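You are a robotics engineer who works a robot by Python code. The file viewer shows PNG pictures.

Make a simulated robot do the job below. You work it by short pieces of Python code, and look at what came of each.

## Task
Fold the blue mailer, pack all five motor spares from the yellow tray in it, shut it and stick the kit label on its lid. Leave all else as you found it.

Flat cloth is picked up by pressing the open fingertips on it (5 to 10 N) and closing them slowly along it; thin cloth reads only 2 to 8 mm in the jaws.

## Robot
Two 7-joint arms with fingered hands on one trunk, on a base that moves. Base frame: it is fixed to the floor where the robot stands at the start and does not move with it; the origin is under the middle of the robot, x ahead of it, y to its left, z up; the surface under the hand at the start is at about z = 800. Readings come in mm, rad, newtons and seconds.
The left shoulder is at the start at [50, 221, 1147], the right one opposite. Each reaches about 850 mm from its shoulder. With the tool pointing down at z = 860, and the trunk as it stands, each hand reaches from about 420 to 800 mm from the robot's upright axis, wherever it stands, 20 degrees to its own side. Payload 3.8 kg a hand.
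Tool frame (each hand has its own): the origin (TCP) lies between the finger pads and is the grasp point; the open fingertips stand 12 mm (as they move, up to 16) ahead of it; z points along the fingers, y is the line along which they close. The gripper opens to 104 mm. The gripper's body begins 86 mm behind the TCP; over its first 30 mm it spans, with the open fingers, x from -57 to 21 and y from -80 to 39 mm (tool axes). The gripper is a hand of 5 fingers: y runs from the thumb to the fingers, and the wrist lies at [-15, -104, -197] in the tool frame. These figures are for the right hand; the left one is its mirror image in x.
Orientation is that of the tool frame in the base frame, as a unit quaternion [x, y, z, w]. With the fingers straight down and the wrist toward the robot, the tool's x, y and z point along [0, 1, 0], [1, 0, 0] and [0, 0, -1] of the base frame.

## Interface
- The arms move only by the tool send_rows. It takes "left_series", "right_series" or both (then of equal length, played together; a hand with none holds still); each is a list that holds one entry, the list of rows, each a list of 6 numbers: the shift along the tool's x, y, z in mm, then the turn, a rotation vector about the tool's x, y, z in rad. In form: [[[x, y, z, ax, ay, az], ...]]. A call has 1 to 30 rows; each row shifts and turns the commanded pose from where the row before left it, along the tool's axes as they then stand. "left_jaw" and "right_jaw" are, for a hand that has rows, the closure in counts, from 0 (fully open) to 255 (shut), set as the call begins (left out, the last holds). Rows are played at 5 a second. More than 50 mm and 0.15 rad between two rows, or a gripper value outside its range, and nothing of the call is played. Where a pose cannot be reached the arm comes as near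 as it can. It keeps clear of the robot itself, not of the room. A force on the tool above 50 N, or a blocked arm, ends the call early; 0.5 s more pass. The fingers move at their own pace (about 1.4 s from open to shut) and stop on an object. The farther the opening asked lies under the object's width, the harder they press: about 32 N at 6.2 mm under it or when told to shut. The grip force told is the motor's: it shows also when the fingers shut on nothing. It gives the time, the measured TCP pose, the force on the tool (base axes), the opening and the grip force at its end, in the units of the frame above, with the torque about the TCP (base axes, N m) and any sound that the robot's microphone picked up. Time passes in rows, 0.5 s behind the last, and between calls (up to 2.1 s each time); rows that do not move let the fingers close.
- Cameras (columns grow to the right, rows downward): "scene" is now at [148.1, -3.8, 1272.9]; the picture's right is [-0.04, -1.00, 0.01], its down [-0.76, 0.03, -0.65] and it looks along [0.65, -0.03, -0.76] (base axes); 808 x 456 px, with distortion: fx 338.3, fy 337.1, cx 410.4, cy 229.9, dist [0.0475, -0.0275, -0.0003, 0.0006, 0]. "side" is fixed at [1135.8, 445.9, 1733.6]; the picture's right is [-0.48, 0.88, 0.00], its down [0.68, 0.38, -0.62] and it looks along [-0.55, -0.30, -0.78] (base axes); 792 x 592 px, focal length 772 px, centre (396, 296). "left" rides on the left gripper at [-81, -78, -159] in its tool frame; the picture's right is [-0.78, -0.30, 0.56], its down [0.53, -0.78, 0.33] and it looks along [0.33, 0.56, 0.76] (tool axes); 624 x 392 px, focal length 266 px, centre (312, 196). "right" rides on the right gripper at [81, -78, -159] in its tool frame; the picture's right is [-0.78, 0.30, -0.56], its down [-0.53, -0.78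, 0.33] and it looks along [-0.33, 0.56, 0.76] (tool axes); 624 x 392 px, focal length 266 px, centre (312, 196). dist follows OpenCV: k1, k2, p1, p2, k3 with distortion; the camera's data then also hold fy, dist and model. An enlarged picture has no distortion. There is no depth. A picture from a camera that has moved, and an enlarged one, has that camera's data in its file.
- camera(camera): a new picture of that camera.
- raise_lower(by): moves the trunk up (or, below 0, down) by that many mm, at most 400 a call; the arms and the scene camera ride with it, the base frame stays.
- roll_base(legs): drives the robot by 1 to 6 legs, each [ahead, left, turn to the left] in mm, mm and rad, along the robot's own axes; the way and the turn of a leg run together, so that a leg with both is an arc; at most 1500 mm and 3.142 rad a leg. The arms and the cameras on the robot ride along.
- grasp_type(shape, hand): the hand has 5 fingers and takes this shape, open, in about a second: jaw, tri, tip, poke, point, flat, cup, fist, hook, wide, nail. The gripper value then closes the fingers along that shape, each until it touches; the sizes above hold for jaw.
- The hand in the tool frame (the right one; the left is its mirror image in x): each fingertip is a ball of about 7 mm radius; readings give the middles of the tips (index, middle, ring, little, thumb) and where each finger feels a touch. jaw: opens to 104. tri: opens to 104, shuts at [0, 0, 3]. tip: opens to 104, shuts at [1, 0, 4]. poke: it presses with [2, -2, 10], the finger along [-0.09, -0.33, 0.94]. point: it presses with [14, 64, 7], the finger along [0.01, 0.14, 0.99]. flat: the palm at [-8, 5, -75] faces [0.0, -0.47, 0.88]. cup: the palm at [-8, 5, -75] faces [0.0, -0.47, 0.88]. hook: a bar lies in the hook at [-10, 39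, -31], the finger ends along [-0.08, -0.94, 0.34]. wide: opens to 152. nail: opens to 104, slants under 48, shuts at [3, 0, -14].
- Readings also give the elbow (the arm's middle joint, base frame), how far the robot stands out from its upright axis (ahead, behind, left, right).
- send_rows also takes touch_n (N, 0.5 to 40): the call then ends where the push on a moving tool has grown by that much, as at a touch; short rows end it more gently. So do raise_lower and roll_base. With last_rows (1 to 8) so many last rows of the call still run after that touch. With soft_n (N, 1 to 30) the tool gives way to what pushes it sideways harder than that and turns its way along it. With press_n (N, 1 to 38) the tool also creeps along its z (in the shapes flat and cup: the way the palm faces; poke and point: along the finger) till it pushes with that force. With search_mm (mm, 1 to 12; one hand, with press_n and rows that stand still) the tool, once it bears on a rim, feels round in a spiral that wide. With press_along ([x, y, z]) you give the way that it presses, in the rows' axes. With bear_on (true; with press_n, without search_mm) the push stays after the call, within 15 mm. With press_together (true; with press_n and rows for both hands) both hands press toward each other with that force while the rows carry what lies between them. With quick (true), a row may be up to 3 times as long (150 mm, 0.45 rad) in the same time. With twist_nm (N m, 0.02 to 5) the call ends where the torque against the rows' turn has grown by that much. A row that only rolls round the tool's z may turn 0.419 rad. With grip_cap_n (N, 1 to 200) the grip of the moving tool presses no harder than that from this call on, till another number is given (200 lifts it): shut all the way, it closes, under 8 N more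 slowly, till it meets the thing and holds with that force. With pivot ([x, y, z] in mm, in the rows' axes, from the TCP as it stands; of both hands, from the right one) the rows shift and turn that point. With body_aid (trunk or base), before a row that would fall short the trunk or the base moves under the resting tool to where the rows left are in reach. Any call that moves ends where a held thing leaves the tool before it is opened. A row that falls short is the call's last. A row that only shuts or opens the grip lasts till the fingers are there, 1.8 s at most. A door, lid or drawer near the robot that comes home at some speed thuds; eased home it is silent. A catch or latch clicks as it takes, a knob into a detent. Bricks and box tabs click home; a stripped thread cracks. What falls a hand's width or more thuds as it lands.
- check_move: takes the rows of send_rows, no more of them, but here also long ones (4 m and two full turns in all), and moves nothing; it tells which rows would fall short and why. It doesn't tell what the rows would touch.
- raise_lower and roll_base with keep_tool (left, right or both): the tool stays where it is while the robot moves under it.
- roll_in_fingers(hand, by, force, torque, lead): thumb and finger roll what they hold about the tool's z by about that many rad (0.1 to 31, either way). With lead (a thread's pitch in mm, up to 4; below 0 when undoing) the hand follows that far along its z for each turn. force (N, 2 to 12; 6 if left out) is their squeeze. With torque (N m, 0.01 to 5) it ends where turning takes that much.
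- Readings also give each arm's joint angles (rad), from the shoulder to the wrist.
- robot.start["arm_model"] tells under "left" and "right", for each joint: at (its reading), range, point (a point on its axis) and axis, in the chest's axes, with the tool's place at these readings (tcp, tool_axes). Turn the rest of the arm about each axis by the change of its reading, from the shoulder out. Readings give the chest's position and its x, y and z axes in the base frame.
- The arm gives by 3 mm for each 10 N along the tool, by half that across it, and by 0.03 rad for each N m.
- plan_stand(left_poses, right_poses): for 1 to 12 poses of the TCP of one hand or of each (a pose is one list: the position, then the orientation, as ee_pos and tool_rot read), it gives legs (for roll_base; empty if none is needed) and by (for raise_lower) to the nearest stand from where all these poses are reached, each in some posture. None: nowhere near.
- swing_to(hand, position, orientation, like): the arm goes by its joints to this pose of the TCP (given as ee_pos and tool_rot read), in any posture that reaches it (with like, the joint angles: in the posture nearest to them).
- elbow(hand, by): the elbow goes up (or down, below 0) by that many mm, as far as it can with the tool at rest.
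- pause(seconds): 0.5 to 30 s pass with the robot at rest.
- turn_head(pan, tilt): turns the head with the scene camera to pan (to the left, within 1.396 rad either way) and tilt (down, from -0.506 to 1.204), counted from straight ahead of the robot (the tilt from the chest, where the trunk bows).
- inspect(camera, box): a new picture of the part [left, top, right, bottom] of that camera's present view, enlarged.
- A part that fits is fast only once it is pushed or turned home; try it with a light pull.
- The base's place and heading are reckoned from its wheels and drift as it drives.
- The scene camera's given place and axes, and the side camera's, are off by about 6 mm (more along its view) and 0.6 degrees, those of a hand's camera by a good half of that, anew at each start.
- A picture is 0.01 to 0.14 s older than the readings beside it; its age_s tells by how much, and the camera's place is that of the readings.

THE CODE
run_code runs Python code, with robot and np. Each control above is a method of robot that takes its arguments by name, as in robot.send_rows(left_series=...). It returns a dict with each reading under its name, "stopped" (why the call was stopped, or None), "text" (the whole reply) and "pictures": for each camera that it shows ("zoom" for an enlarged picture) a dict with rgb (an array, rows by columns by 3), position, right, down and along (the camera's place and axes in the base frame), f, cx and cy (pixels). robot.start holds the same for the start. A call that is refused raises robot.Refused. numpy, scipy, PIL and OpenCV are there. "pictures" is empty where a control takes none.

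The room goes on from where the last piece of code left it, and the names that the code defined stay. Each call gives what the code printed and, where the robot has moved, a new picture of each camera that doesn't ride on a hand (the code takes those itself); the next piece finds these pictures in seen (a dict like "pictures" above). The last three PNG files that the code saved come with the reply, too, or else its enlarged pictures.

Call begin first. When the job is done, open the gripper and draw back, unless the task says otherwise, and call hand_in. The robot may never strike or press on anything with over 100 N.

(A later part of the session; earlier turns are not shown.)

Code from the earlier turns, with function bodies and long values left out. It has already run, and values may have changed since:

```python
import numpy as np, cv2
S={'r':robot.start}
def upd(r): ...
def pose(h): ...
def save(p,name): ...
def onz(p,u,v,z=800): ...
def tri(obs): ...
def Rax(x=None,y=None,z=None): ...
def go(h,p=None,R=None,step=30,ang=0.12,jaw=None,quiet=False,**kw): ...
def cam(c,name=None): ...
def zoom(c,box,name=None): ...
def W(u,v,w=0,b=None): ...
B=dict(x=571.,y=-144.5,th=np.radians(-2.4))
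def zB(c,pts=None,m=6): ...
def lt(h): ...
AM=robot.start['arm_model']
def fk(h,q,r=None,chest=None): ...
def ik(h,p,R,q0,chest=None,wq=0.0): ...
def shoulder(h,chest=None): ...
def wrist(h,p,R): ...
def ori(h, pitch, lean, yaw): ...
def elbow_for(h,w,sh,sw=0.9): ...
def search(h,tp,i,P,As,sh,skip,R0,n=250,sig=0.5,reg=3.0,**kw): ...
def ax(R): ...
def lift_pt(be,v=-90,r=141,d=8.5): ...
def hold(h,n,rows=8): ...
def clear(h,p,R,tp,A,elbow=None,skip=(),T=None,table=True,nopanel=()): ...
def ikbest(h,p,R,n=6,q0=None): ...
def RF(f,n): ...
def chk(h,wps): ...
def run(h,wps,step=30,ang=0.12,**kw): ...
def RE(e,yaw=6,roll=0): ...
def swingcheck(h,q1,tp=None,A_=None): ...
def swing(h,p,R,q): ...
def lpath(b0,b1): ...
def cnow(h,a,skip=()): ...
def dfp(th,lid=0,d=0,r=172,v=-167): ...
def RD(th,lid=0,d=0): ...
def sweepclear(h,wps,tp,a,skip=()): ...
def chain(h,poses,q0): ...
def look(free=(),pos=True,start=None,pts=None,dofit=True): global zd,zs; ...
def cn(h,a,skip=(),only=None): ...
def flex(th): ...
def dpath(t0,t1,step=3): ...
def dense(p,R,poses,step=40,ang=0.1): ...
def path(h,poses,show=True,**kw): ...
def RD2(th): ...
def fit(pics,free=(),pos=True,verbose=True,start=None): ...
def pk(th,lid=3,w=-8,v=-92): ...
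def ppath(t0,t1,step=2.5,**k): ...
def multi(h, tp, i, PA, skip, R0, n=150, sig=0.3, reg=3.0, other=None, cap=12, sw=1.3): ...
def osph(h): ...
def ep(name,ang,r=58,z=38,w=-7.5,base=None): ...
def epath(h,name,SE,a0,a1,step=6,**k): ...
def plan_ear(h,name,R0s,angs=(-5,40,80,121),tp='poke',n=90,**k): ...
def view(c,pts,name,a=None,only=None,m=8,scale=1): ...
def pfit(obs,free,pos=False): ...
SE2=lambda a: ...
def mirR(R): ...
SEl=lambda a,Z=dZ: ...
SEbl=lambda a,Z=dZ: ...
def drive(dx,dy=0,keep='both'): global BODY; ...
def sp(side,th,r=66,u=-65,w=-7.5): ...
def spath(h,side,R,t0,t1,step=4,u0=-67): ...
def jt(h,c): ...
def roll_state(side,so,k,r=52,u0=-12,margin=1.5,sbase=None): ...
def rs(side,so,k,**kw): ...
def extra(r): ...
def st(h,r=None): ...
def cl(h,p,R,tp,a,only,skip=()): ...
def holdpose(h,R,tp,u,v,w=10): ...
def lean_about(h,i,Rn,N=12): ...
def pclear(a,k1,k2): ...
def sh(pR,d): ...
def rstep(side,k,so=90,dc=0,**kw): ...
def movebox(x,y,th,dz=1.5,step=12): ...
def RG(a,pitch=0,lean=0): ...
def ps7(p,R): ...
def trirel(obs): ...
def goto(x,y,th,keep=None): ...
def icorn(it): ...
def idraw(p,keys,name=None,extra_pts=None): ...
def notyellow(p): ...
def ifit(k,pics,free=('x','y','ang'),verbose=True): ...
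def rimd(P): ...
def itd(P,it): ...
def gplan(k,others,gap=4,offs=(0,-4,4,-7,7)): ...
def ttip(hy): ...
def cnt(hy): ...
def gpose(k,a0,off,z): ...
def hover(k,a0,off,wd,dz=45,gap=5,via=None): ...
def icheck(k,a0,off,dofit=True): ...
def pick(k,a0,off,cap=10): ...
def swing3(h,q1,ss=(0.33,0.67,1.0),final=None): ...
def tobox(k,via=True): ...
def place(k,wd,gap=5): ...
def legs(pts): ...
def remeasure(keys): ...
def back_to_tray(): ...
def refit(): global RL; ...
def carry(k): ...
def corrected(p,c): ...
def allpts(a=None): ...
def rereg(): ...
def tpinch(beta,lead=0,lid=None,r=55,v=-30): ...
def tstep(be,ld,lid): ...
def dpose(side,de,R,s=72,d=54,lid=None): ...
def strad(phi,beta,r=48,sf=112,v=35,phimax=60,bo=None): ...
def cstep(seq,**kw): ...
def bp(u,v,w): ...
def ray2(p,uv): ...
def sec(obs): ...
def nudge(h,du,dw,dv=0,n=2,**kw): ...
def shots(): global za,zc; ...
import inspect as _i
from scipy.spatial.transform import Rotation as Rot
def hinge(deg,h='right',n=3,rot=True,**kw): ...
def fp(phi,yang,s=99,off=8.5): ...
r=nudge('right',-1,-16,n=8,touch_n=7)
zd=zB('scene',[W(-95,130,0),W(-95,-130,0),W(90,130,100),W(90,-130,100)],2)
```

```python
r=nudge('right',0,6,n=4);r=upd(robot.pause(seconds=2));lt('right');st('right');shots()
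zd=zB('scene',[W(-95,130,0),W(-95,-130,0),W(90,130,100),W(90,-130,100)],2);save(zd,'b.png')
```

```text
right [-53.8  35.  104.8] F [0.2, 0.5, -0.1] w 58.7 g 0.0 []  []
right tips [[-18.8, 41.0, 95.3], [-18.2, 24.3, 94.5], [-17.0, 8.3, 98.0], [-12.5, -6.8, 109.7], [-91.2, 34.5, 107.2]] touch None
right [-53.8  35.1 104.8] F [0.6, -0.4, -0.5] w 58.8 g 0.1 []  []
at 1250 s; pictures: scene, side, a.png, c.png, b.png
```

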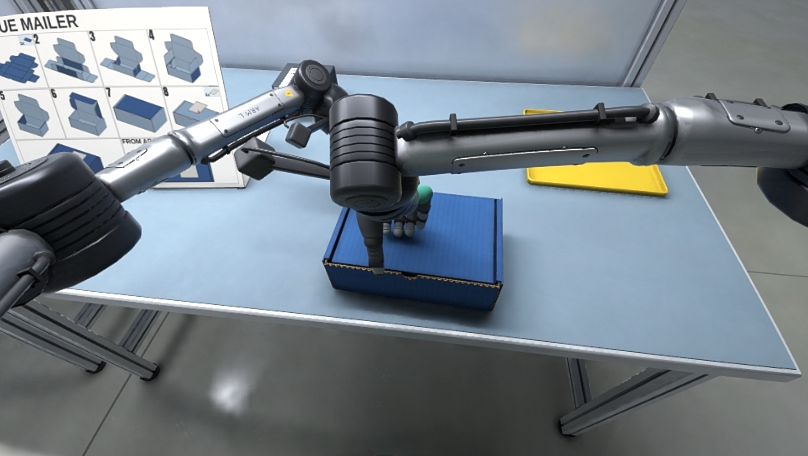

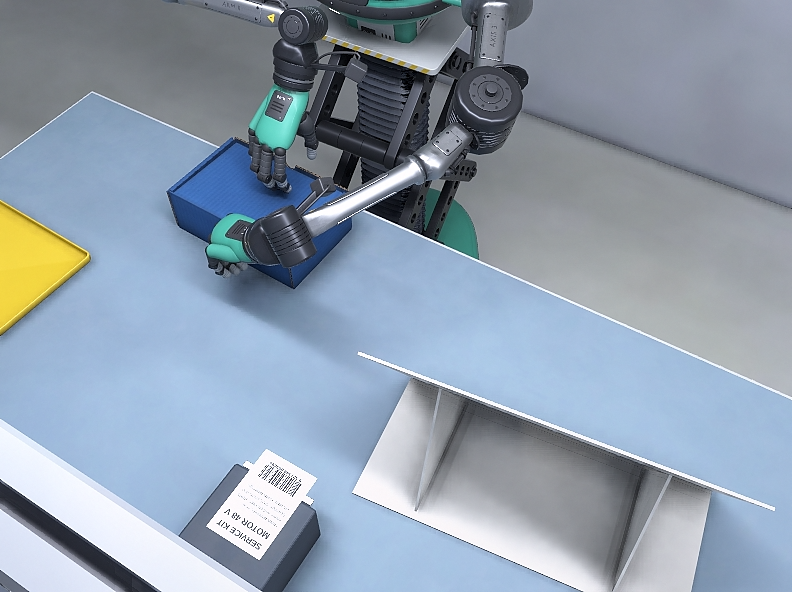

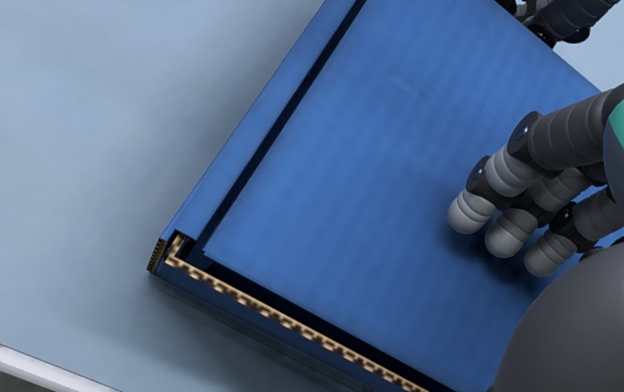

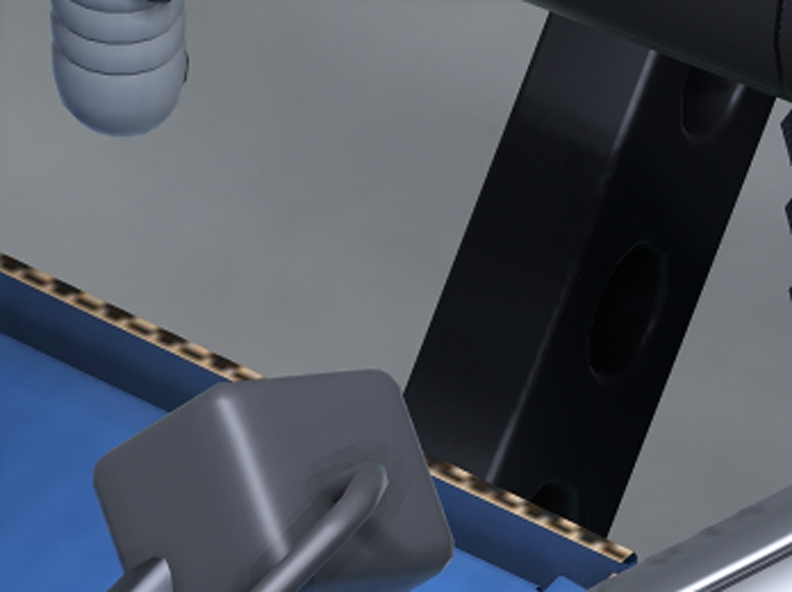

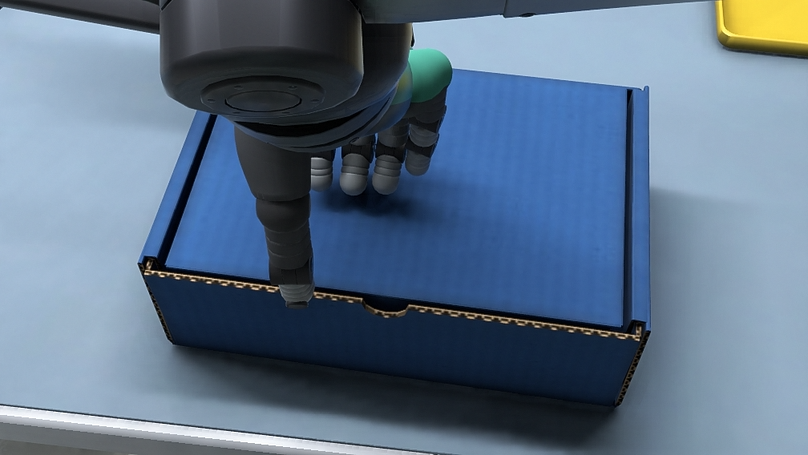

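```python
nudge('left',14,0,n=2);nudge('right',0,60,n=3)
p,R=pose('left');print(p,R.as_matrix().round(2));print(S['r']['text'])
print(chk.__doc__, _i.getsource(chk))
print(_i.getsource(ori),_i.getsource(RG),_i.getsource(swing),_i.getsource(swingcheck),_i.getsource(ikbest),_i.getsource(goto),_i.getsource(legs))
```

```text
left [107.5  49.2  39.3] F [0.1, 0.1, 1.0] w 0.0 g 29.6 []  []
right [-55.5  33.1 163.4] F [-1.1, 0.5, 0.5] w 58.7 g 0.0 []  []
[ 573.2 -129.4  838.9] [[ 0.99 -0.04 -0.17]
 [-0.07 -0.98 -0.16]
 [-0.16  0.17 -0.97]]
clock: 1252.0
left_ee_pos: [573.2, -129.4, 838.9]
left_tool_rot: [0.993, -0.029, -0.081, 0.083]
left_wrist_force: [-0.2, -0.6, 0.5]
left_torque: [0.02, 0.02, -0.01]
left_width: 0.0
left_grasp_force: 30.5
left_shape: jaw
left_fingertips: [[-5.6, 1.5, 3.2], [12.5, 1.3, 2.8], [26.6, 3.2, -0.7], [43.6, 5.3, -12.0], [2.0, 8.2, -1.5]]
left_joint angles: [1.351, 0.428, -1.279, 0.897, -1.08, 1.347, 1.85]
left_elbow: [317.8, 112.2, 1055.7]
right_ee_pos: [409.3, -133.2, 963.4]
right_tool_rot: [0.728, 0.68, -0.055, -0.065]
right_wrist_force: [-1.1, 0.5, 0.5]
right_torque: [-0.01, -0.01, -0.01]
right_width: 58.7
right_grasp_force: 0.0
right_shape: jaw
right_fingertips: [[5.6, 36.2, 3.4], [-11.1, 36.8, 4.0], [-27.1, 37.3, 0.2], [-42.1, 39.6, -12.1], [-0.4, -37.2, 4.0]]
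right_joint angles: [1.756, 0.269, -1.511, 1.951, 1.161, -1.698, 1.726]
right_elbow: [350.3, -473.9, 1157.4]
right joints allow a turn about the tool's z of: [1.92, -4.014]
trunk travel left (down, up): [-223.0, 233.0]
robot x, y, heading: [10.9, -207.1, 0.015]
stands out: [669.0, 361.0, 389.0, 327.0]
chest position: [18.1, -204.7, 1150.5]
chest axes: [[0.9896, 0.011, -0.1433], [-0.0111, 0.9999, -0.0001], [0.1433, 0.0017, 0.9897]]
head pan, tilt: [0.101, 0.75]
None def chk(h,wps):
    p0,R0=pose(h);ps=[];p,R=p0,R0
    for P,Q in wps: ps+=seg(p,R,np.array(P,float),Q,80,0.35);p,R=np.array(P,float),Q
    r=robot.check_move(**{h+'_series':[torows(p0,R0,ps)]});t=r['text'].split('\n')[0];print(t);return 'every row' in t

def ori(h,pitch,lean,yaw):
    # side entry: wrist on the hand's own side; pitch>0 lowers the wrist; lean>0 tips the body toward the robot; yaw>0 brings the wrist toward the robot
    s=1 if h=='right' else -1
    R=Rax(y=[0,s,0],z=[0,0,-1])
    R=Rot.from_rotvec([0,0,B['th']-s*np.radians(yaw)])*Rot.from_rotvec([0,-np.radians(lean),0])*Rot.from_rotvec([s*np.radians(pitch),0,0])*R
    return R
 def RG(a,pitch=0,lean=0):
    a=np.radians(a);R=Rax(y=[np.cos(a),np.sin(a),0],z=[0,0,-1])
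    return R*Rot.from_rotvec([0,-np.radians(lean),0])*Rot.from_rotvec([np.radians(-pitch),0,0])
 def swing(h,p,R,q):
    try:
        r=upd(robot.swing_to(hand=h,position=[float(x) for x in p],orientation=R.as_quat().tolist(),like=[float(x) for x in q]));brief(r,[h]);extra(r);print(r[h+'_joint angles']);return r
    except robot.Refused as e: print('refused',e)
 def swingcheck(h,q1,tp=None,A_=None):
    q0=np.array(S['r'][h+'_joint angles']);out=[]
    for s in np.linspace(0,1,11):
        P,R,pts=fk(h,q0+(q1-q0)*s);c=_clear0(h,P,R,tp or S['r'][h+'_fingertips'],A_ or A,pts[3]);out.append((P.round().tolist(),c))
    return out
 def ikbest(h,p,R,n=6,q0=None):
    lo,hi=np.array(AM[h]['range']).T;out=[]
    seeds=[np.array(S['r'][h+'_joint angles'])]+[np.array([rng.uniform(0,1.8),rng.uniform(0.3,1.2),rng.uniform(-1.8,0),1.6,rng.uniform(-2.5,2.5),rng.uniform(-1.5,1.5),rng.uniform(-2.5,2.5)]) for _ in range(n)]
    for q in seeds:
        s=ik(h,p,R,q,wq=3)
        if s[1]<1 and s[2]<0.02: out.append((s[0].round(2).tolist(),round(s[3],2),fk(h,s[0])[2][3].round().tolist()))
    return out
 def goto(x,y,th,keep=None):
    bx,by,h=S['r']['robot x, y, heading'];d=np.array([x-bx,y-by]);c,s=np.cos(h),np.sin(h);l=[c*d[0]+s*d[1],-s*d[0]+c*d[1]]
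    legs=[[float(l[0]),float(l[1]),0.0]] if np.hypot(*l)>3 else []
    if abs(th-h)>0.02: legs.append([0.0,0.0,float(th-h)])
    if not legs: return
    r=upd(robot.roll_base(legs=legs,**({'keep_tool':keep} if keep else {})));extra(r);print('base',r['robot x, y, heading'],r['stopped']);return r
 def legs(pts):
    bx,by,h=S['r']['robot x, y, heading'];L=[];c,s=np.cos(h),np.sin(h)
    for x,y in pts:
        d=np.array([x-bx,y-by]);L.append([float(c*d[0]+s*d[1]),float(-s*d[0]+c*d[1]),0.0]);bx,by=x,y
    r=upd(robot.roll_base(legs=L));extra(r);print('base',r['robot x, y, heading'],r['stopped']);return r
at 1252 s; pictures: scene, side
```

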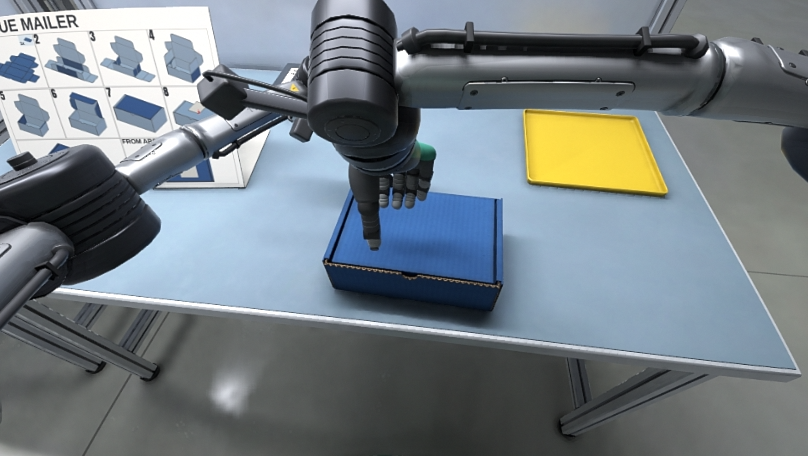

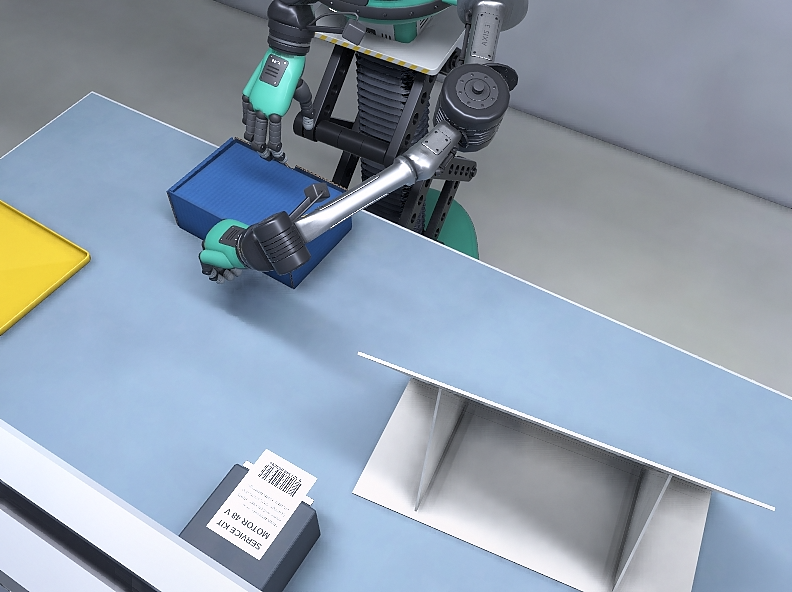

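```python
p,R=pose('right');pl,Rl=pose('left')
w1=[(np.array([450,-420,1000.]),RG(10,-5,0))]
if chk('right',w1): path('right',w1)
w2=[(pl+[0,20,110],Rl),(np.array([500,-10,990.]),ori('left',10,0,10))]
if chk('left',w2): path('left',w2)
r=upd(robot.turn_head(pan=0.45,tilt=0.55))
z1=zoom('side',[170,435,340,592]) if False else None
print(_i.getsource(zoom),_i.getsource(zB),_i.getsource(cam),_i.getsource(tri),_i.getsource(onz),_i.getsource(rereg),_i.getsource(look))
```

```text
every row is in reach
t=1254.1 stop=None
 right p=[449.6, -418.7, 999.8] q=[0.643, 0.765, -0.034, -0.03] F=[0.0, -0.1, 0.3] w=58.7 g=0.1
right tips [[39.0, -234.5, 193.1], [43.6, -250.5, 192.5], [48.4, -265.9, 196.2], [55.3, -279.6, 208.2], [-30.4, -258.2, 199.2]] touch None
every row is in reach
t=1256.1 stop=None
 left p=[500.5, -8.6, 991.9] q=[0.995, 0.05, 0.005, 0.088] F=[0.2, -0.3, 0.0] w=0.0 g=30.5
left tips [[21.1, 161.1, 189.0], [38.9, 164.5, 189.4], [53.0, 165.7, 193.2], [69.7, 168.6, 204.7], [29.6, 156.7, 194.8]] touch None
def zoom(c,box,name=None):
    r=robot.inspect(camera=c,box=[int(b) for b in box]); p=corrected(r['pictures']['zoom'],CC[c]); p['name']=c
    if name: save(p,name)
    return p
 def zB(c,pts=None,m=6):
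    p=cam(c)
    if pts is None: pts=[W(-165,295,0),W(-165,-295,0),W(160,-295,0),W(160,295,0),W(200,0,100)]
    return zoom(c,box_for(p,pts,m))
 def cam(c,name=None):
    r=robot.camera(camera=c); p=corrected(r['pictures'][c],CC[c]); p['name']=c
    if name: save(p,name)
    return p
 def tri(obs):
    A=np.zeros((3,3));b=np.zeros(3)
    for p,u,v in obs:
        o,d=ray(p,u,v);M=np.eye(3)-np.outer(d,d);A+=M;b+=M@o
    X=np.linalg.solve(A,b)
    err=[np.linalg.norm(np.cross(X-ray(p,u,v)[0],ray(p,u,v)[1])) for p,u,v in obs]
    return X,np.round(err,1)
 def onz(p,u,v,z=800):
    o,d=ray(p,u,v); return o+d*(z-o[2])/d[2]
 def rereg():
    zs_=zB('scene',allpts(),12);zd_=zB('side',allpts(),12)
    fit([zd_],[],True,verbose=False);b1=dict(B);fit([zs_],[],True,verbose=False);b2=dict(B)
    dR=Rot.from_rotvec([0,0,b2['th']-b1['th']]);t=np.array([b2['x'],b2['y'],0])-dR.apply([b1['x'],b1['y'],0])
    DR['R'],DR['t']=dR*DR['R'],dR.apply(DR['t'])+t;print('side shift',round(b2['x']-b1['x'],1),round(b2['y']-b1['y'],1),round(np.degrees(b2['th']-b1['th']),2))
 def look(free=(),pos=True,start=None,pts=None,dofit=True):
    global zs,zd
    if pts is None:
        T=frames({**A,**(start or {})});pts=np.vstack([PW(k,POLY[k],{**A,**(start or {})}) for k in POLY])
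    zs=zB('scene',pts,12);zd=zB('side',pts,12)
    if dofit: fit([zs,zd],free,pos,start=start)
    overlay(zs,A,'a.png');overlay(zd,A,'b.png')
at 1257 s; pictures: scene, side
```

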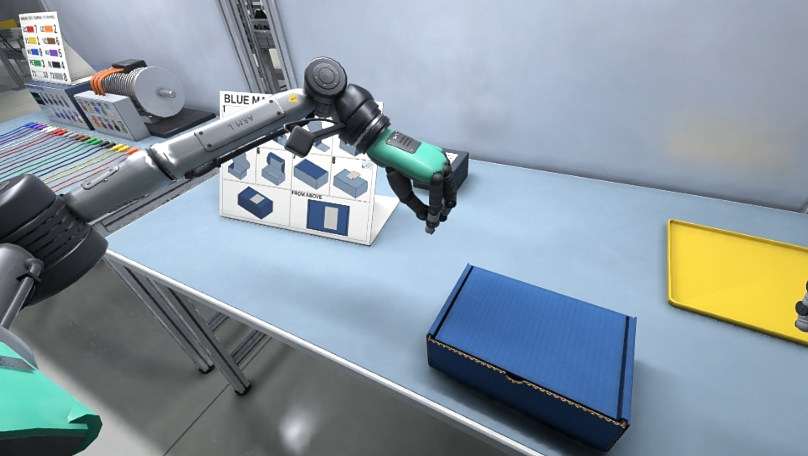

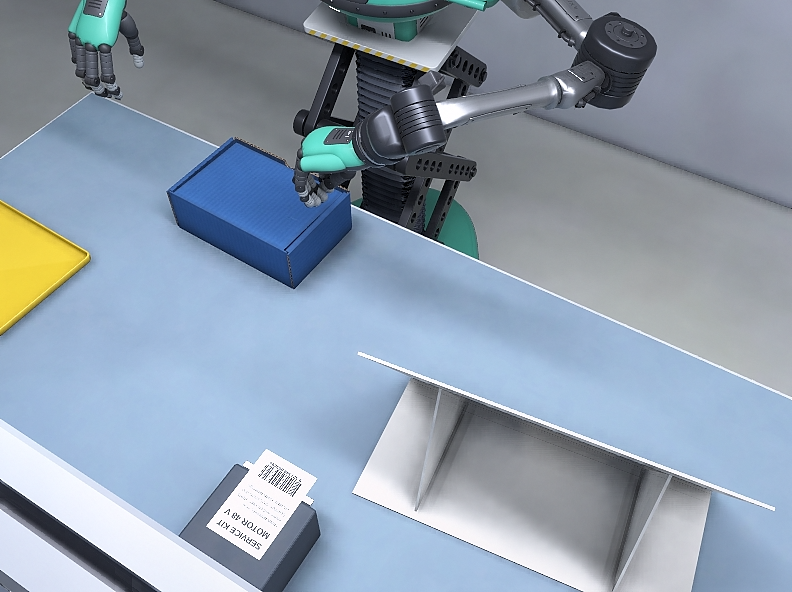

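```python
w2=[(np.array([400,110,960.]),ori('left',5,0,35))]
if chk('left',w2): path('left',w2)
z1=zoom('side',[170,435,340,592],'a.png')
z2=zoom('scene',[370,125,490,215],'b.png')
z3=zoom('scene',[215,135,395,250],'c.png')
```

```text
every row is in reach
t=1258.7 stop=None
 left p=[399.5, 108.6, 957.4] q=[0.964, 0.264, 0.013, 0.042] F=[-0.4, -0.6, 0.6] w=0.0 g=30.6
left tips [[-86.7, 268.9, 154.3], [-72.0, 279.4, 154.8], [-59.5, 286.2, 158.5], [-44.9, 295.0, 169.9], [-76.9, 268.1, 159.6]] touch None
at 1259 s; pictures: scene, side, a.png, b.png, c.png
```

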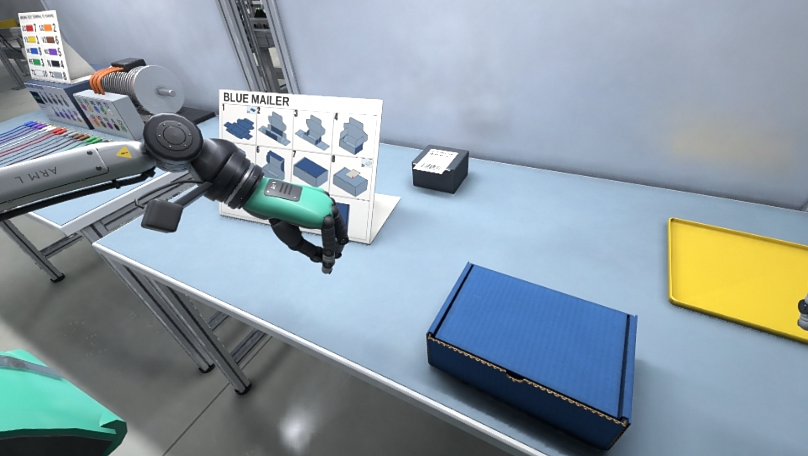

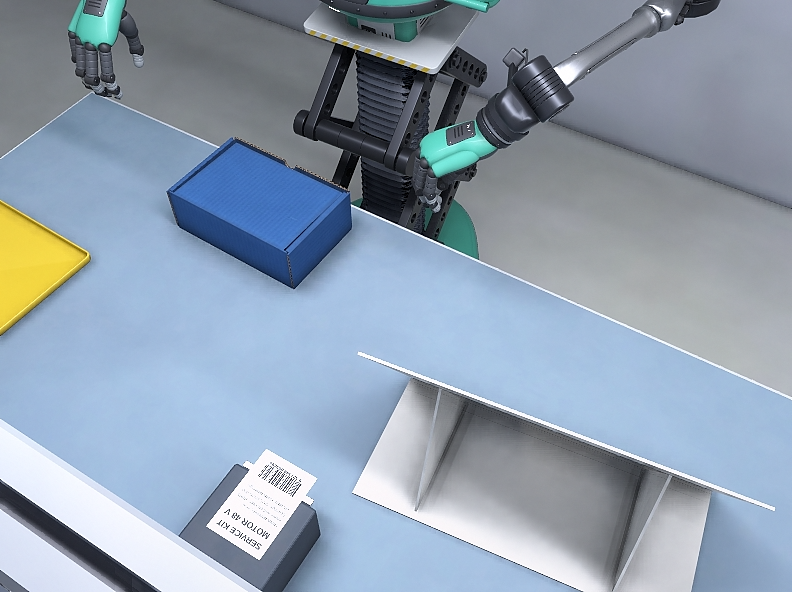

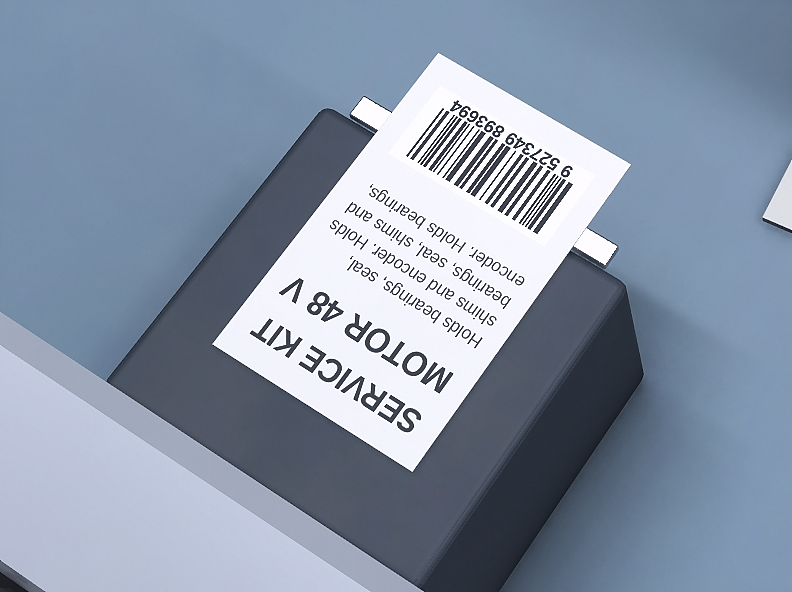

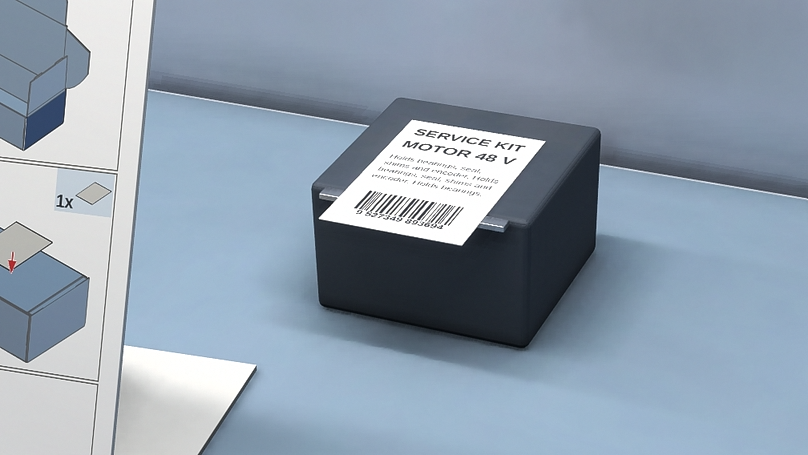

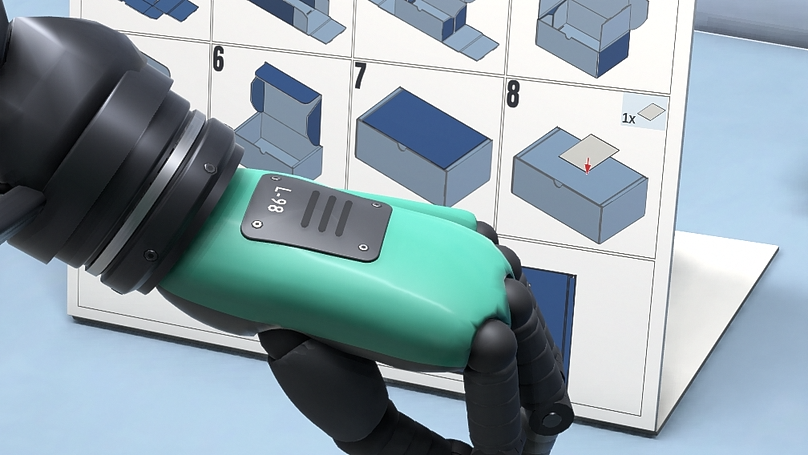

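```python
pairs={'nearL':((631,164),(319,219)),'nearR':((438,53),(462,245)),'farL':((413,471),(412,120)),'farR':((212,345),(546,141)),
'barL':((619,247),(320,195)),'barR':((363,97),(504,226))}
LC={}
for k,(a,b) in pairs.items():
    X,e=tri([(z1,*a),(z2,*b)]);LC[k]=X;print(k,X.round(1),e)
for a,b in [('nearL','nearR'),('farL','farR'),('nearL','farL'),('nearR','farR')]:
    d=LC[b]-LC[a];print(a,b,np.linalg.norm(d).round(1),np.degrees(np.arctan2(d[1],d[0])).round(1))
print('disp bottom',onz(z2,319,306),onz(z2,527,348),onz(z2,596,248), 'foot',onz(z2,256,365))
w2=[(np.array([330,120,900.]),ori('left',5,0,35))]
if chk('left',w2): path('left',w2)
z3=zoom('scene',[215,175,385,250],'c.png')
z4=zoom('scene',[300,185,365,245],'b.png')
```

```text
nearL [824.4 172.  873.7] [3.2 3.2]
nearR [822.6  96.1 874.5] [3. 3.]
farL [938.7 169.1 874.5] [3.8 3.8]
farR [937.   93.1 874.9] [3.6 3.6]
barL [849.3 183.3 872.3] [3.1 3.1]
barR [847.1  83.8 874. ] [3.1 3.1]
nearL nearR 76.0 -91.4
farL farR 76.0 -91.2
nearL farL 114.3 -1.4
nearR farR 114.5 -1.5
disp bottom [855.15151017 194.54491821 800.        ] [854.25785752  76.27712755 800.        ] [961.85533969  74.24996846 800.        ] foot [792.38505006 201.18024866 800.        ]
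every row is in reach
t=1259.6 stop=None
 left p=[331.9, 120.4, 898.8] q=[0.962, 0.268, 0.012, 0.043] F=[-0.7, -0.6, 0.0] w=0.0 g=29.8
left tips [[-154.9, 275.6, 95.7], [-140.3, 286.3, 96.1], [-127.9, 293.1, 99.8], [-113.4, 302.1, 111.2], [-145.1, 274.9, 101.0]] touch None
at 1260 s; pictures: scene, side, c.png, b.png
```

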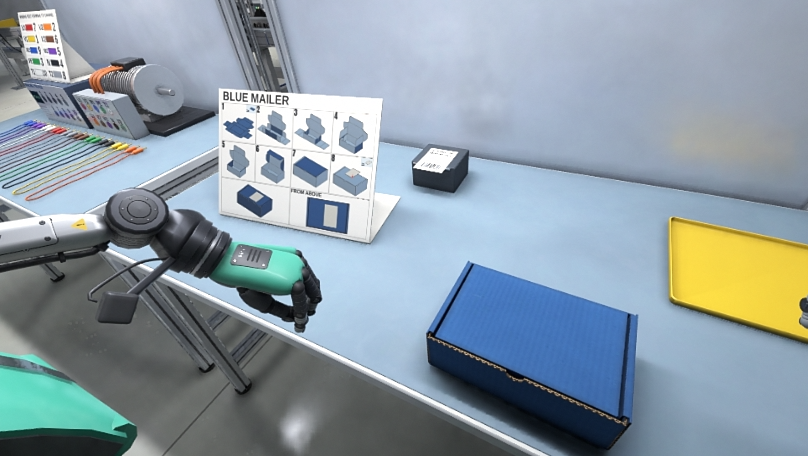

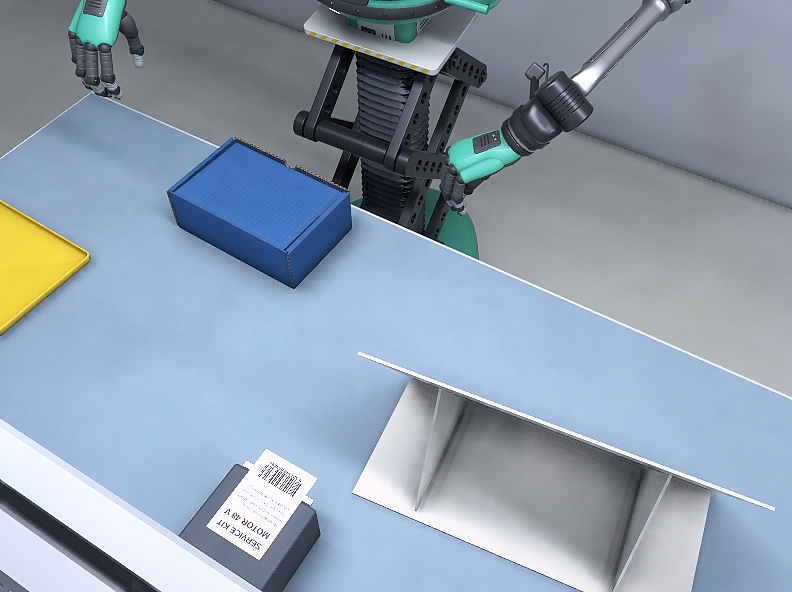

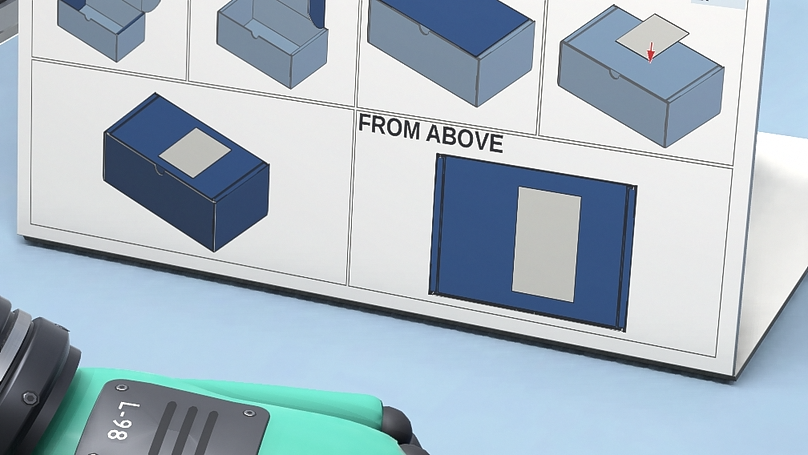

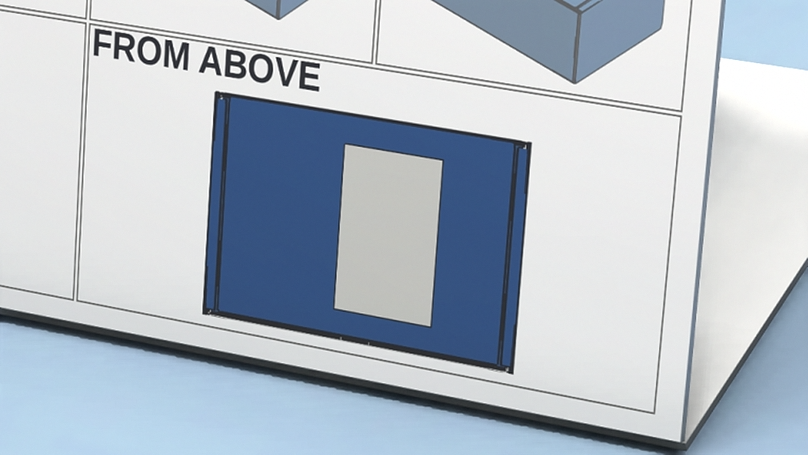

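```python
import cv2
Hm=cv2.getPerspectiveTransform(np.float32([(216,92),(532,142),(513,374),(203,314)]),np.float32([(80,122),(80,-122),(-80,-122),(-80,122)]))
print(cv2.perspectiveTransform(np.float32([[(345,144),(443,160),(431,327),(334,308),(341,339),(369,344)]]),Hm).round(1))
print([ (j) for j in AM['right']['range']])
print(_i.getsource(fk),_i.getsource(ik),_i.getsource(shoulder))
def RL(yawlab,alpha,rel=20,th=0):
    Rl=Rot.from_rotvec([0,0,yawlab])*Rot.from_rotvec([0,np.radians(alpha),0])
    a=np.radians(rel)
    return Rl*Rax(y=[0,0,-1],z=[np.cos(a),np.sin(a),0])*Rot.from_rotvec([np.radians(-th),0,0])
print(RL(0,0).as_matrix().round(2),RL(0,0,20,10).as_matrix().round(2))
off=np.array([100-10.9,200+207.1,0])
print('pick');[print(x) for x in ikbest('right',np.array([833,134,874.5])-off,RL(np.radians(-1.4),0),12)]
print('place');[print(x) for x in ikbest('right',W(-45,-20,110)-np.array([-60,150,0]),RL(B['th'],30),12)]
```

```text
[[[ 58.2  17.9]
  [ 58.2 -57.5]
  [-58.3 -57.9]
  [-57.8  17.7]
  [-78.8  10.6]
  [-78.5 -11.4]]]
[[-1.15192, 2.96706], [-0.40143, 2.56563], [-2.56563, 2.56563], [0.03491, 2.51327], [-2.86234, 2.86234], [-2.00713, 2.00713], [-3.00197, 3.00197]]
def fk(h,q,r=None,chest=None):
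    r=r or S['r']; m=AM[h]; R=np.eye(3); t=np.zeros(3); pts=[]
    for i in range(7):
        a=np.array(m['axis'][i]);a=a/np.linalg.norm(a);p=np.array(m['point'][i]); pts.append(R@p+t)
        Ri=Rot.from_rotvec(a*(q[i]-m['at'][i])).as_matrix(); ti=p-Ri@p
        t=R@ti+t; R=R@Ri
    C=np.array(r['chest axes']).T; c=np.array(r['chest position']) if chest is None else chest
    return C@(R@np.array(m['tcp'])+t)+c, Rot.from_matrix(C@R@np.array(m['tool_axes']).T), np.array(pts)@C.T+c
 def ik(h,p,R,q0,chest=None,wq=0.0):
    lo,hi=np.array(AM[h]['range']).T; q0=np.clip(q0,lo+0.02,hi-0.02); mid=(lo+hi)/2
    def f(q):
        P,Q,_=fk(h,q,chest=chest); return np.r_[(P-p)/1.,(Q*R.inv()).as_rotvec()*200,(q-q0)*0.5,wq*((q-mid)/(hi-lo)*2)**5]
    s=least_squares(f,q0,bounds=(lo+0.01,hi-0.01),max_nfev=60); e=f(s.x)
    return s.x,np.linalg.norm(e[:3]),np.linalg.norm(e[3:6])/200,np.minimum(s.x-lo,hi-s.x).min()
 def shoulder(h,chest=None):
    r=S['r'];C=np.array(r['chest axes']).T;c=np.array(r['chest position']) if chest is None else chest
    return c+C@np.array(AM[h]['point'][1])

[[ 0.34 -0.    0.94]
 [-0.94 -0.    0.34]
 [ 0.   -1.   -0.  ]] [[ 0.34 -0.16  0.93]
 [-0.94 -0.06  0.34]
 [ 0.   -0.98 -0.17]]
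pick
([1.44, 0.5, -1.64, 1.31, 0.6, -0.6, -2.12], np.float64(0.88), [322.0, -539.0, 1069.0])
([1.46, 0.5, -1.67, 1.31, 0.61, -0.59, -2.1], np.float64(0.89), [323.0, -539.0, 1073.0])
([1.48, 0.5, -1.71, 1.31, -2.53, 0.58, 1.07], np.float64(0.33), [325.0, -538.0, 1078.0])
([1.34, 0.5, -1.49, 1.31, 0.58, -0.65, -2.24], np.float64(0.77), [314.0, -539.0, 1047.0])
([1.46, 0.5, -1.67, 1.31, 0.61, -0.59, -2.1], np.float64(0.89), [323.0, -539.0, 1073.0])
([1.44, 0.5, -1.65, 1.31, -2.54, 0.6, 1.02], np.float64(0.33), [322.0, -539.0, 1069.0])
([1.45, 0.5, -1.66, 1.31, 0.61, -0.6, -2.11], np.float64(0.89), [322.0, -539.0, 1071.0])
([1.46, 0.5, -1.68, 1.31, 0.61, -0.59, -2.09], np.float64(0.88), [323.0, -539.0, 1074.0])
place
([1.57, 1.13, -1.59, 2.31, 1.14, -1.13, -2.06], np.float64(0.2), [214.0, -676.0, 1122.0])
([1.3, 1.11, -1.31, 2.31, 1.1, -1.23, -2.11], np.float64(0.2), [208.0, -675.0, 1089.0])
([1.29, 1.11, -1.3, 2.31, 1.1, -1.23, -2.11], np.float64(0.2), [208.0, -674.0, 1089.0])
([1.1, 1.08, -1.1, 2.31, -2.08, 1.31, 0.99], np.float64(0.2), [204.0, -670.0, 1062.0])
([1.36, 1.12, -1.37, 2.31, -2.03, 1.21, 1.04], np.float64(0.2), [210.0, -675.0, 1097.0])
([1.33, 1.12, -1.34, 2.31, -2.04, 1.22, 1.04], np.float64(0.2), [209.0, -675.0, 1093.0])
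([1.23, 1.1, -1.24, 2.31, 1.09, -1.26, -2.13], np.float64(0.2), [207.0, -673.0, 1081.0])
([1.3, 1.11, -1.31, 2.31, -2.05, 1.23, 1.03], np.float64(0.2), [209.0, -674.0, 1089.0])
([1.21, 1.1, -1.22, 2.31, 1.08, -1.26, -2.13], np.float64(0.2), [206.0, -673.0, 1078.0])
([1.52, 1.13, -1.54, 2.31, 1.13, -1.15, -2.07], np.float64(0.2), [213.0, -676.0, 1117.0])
at 1260 s; pictures: none, as the robot has not moved
```

```python
yl0=np.radians(-1.4)
pp=np.array([570,-430,1000.]);Rp=RL(yl0,0)
q1=ik('right',pp,Rp,np.array([1.44,0.5,-1.64,1.31,0.6,-0.6,-2.12]),wq=3);print(q1)
q0=np.array(S['r']['right_joint angles']);print(q0)
for s in np.linspace(0,1,11):
    P,Q,pts=fk('right',q0+(q1[0]-q0)*s);print(P.round(),'cam',(P+Q.apply([81,-78,-159])).round(),'wrist',pts[5].round())
```

```text
(array([ 1.57413091,  1.39556969, -1.55669108,  2.24543182,  0.82799017,
       -0.74992026, -2.29103573]), np.float64(0.01573372334429617), np.float64(4.2338194199898994e-05), np.float64(0.2678381786747952))
[ 1.747  1.323 -1.395  2.286  1.311 -1.34   0.831]
[ 449. -419. 1000.] cam [ 373. -350. 1166.] wrist [ 367. -448. 1207.]
[ 460. -430.  993.] cam [ 354. -361. 1141.] wrist [ 370. -451. 1197.]
[ 472. -442.  987.] cam [ 340. -381. 1116.] wrist [ 372. -454. 1187.]
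[ 488. -452.  984.] cam [ 332. -408. 1092.] wrist [ 374. -457. 1177.]
[ 504. -460.  983.] cam [ 332. -439. 1072.] wrist [ 376. -460. 1166.]
[ 521. -464.  984.] cam [ 340. -471. 1057.] wrist [ 377. -463. 1156.]
[ 537. -465.  988.] cam [ 355. -502. 1048.] wrist [ 378. -466. 1146.]
[ 550. -461.  992.] cam [ 376. -528. 1047.] wrist [ 379. -469. 1136.]
[ 561. -454.  996.] cam [ 400. -547. 1052.] wrist [ 379. -472. 1125.]
[ 568. -443.  999.] cam [ 424. -557. 1063.] wrist [ 379. -476. 1115.]
[ 570. -430. 1000.] cam [ 445. -557. 1078.] wrist [ 378. -479. 1104.]
at 1260 s; pictures: none, as the robot has not moved
```

```python
pp=np.array([610,-430,1000.]);q1=ik('right',pp,Rp,np.array([1.44,0.5,-1.64,1.31,0.6,-0.6,-2.12]),wq=3)
r=swing('right',pp,Rp,q1[0])
for sh in ['tri','tip','jaw']:
    r=upd(robot.grasp_type(shape=sh,hand='right'))
    for c in [170,255]:
        r=upd(robot.send_rows(right_series=[[[0]*6]],right_jaw=c,grip_cap_n=10));print(sh,c,r['right_width'],r['right_fingertips'])
    cam('right',{'tri':'a.png','tip':'b.png','jaw':'c.png'}[sh])
```

```text
t=1263.5 stop=None
 right p=[610.5, -429.7, 998.7] q=[-0.573, 0.413, -0.413, 0.574] F=[0.1, 0.0, 0.0] w=58.7 g=0.0
[1.62, 1.286, -1.592, 2.094, 0.876, -0.724, -2.337]
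tri 170 34.4 [[8.8, 25.1, 3.9], [-9.7, 25.1, 3.6], [-25.2, -7.3, -55.2], [-35.8, -7.7, -62.2], [-0.3, -25.1, 3.0]]
tri 255 0.2 [[8.9, 3.2, 4.3], [-8.8, 3.8, 3.3], [-25.7, -7.1, -55.7], [-35.8, -7.7, -62.2], [0.7, -4.4, 1.9]]
tip 170 34.9 [[1.1, 24.0, 4.1], [-9.0, -2.5, -48.9], [-24.6, -6.6, -55.1], [-37.2, -8.4, -60.8], [-0.2, -25.1, 3.3]]
tip 255 0.3 [[2.1, 3.1, 4.0], [-9.0, -2.5, -48.9], [-24.9, -6.8, -55.4], [-35.0, -8.3, -62.8], [-0.1, -8.6, 2.7]]
jaw 170 35.1 [[6.4, 23.0, 3.5], [-10.6, 23.8, 4.0], [-27.0, 25.2, -0.1], [-42.1, 27.0, -11.4], [0.6, -22.4, 2.6]]
jaw 255 0.0 [[6.5, 4.3, 3.4], [-10.7, 3.0, 3.7], [-26.6, 4.3, 0.4], [-42.4, 6.0, -11.7], [0.4, -7.0, 3.3]]
at 1278 s; pictures: scene, side, a.png, b.png, c.png
```

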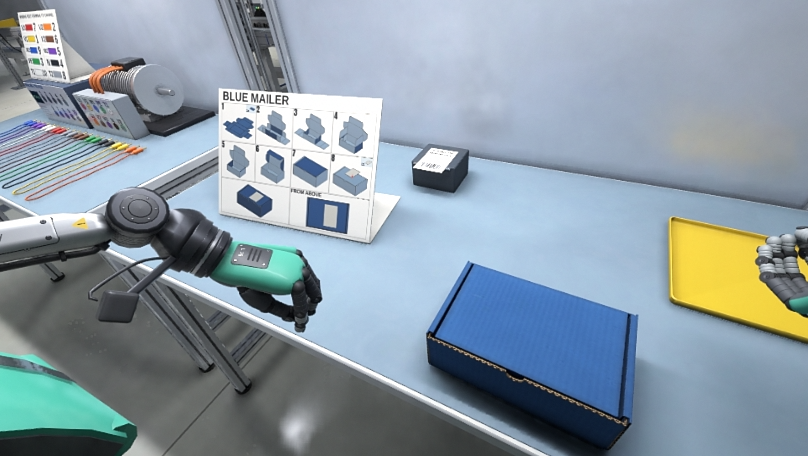

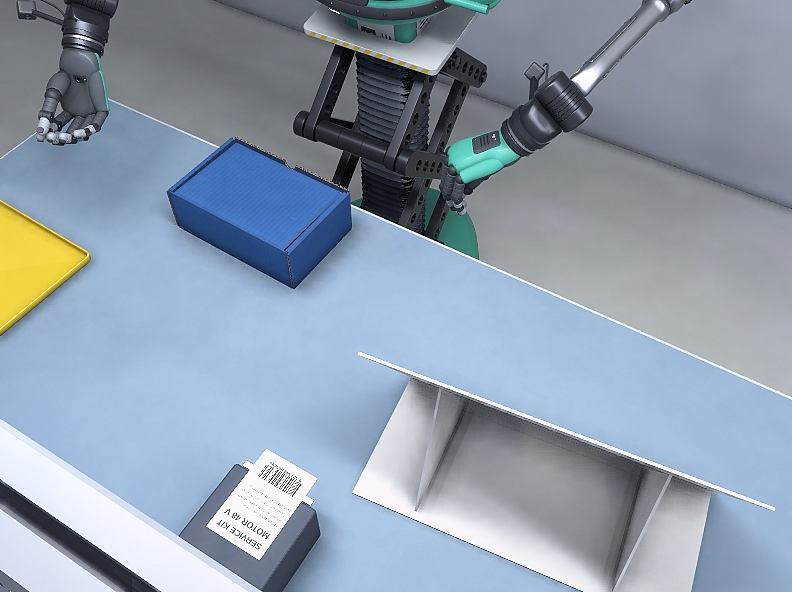

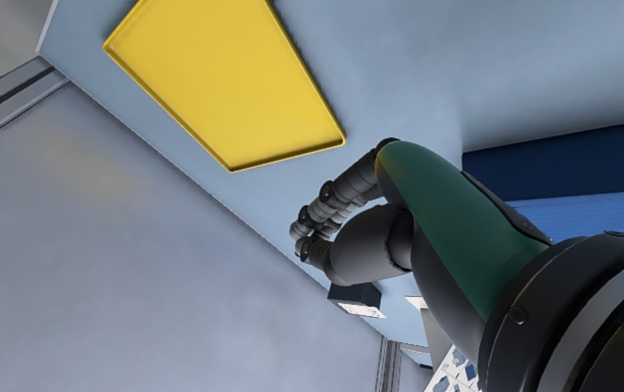

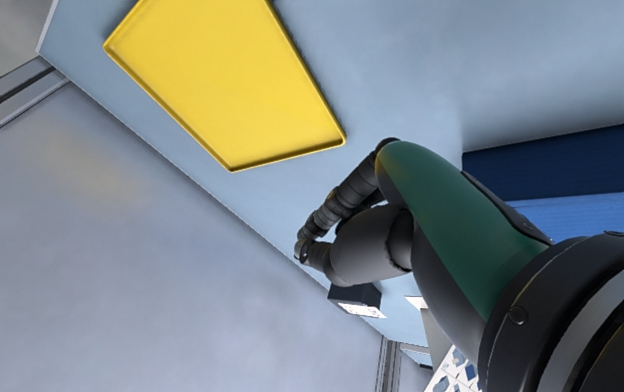

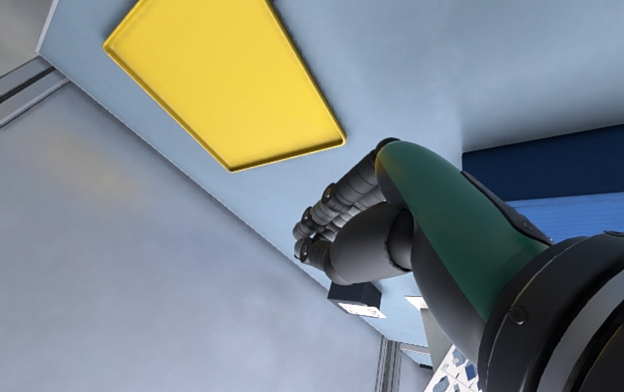

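```python
r=upd(robot.grasp_type(shape='tri',hand='right'))
r=upd(robot.send_rows(right_series=[[[0]*6]],right_jaw=180))
pl,Rl=pose('left');go('left',pl+[0,0,50],quiet=True)
legs([(10,190),(95,195)])
r=upd(robot.turn_head(pan=-0.1,tilt=0.55));print(r['text'])
```

```text
base [90.0, 196.7, 0.011] None
clock: 1287.4
left_ee_pos: [414.7, 524.4, 950.7]
left_tool_rot: [0.963, 0.268, 0.011, 0.042]
left_wrist_force: [0.4, 0.0, -0.7]
left_torque: [-0.01, -0.01, 0.02]
left_width: 0.0
left_grasp_force: 30.5
left_shape: jaw
left_fingertips: [[-5.6, 1.5, 3.2], [12.5, 1.3, 2.8], [26.6, 3.2, -0.7], [43.6, 5.3, -12.0], [2.0, 8.2, -1.5]]
left_joint angles: [1.302, 2.028, -1.281, 2.285, -0.867, 0.92, 2.112]
left_elbow: [45.0, 693.2, 1194.4]
right_ee_pos: [694.9, -26.3, 999.7]
right_tool_rot: [-0.574, 0.413, -0.413, 0.574]
right_wrist_force: [0.3, 0.7, 0.3]
right_torque: [0.0, -0.03, -0.03]
right_width: 28.7
right_grasp_force: 0.0
right_shape: tri
right_fingertips: [[8.6, 21.2, 3.2], [-8.8, 22.4, 4.2], [-24.8, -7.2, -55.4], [-35.9, -7.9, -62.6], [-0.2, -22.9, 2.5]]
right_joint angles: [1.618, 1.285, -1.593, 2.093, 0.873, -0.723, -2.332]
right_elbow: [259.2, -295.7, 1134.6]
trunk travel left (down, up): [-224.0, 232.0]
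robot x, y, heading: [89.7, 196.7, 0.011]
stands out: [618.0, 392.0, 559.0, 560.0]
chest position: [103.3, 196.5, 1151.5]
chest axes: [[0.9898, 0.0126, -0.1421], [-0.0127, 0.9999, 0.0], [0.1421, 0.0018, 0.9898]]
head pan, tilt: [-0.099, 0.55]
at 1287 s; pictures: scene, side
```

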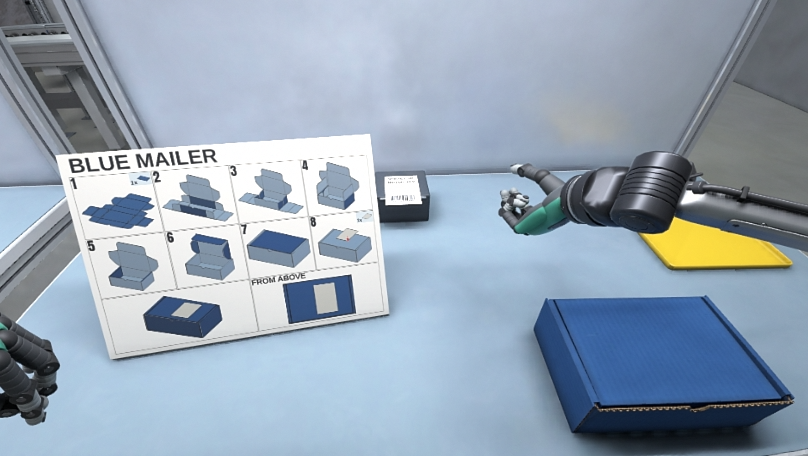

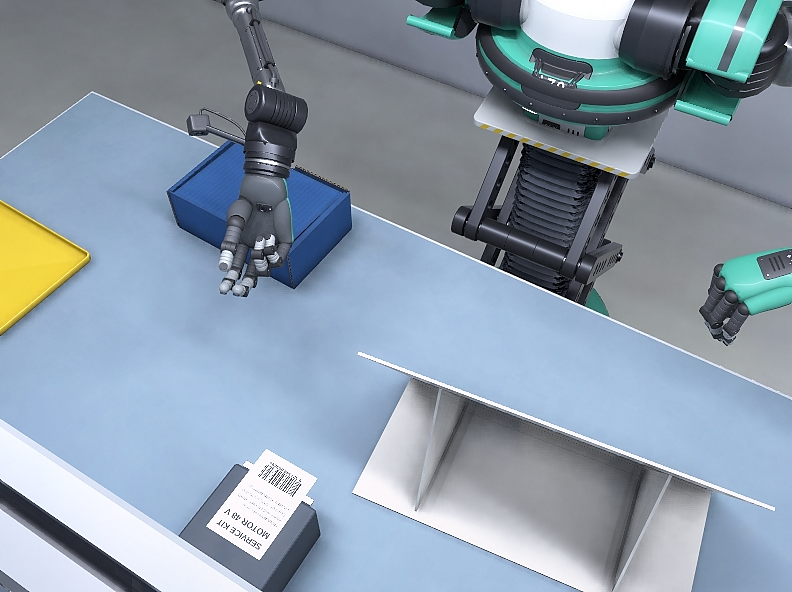

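```python
PG=np.array([833,134,874.5]);Rp=RL(yl0,0,20)
pre=PG-60*Rp.apply([0,0,1])
w=[(np.array([750,60,930.]),Rp),(pre+[0,0,10],Rp)]
if chk('right',w+[(PG,Rp)]): path('right',w,touch_n=6)
LP=[LC[k] for k in ['nearL','nearR','farL','farR']]
za=zB('right',LP,25);save(za,'a.png');zb=zB('scene',LP+[pose('right')[0]],10);save(zb,'b.png');zc=zB('side',LP+[pose('right')[0]],10);save(zc,'c.png')
```

```text
every row is in reach
t=1296.4 stop=None
 right p=[776.9, 114.7, 886.3] q=[-0.573, 0.414, -0.412, 0.575] F=[0.3, -0.1, 0.3] w=28.7 g=0.0
right tips [[299.1, 300.8, 65.1], [293.3, 317.3, 63.9], [232.2, 308.8, 93.6], [221.2, 316.3, 94.3], [295.1, 308.5, 109.2]] touch None
at 1296 s; pictures: scene, side, a.png, b.png, c.png
```

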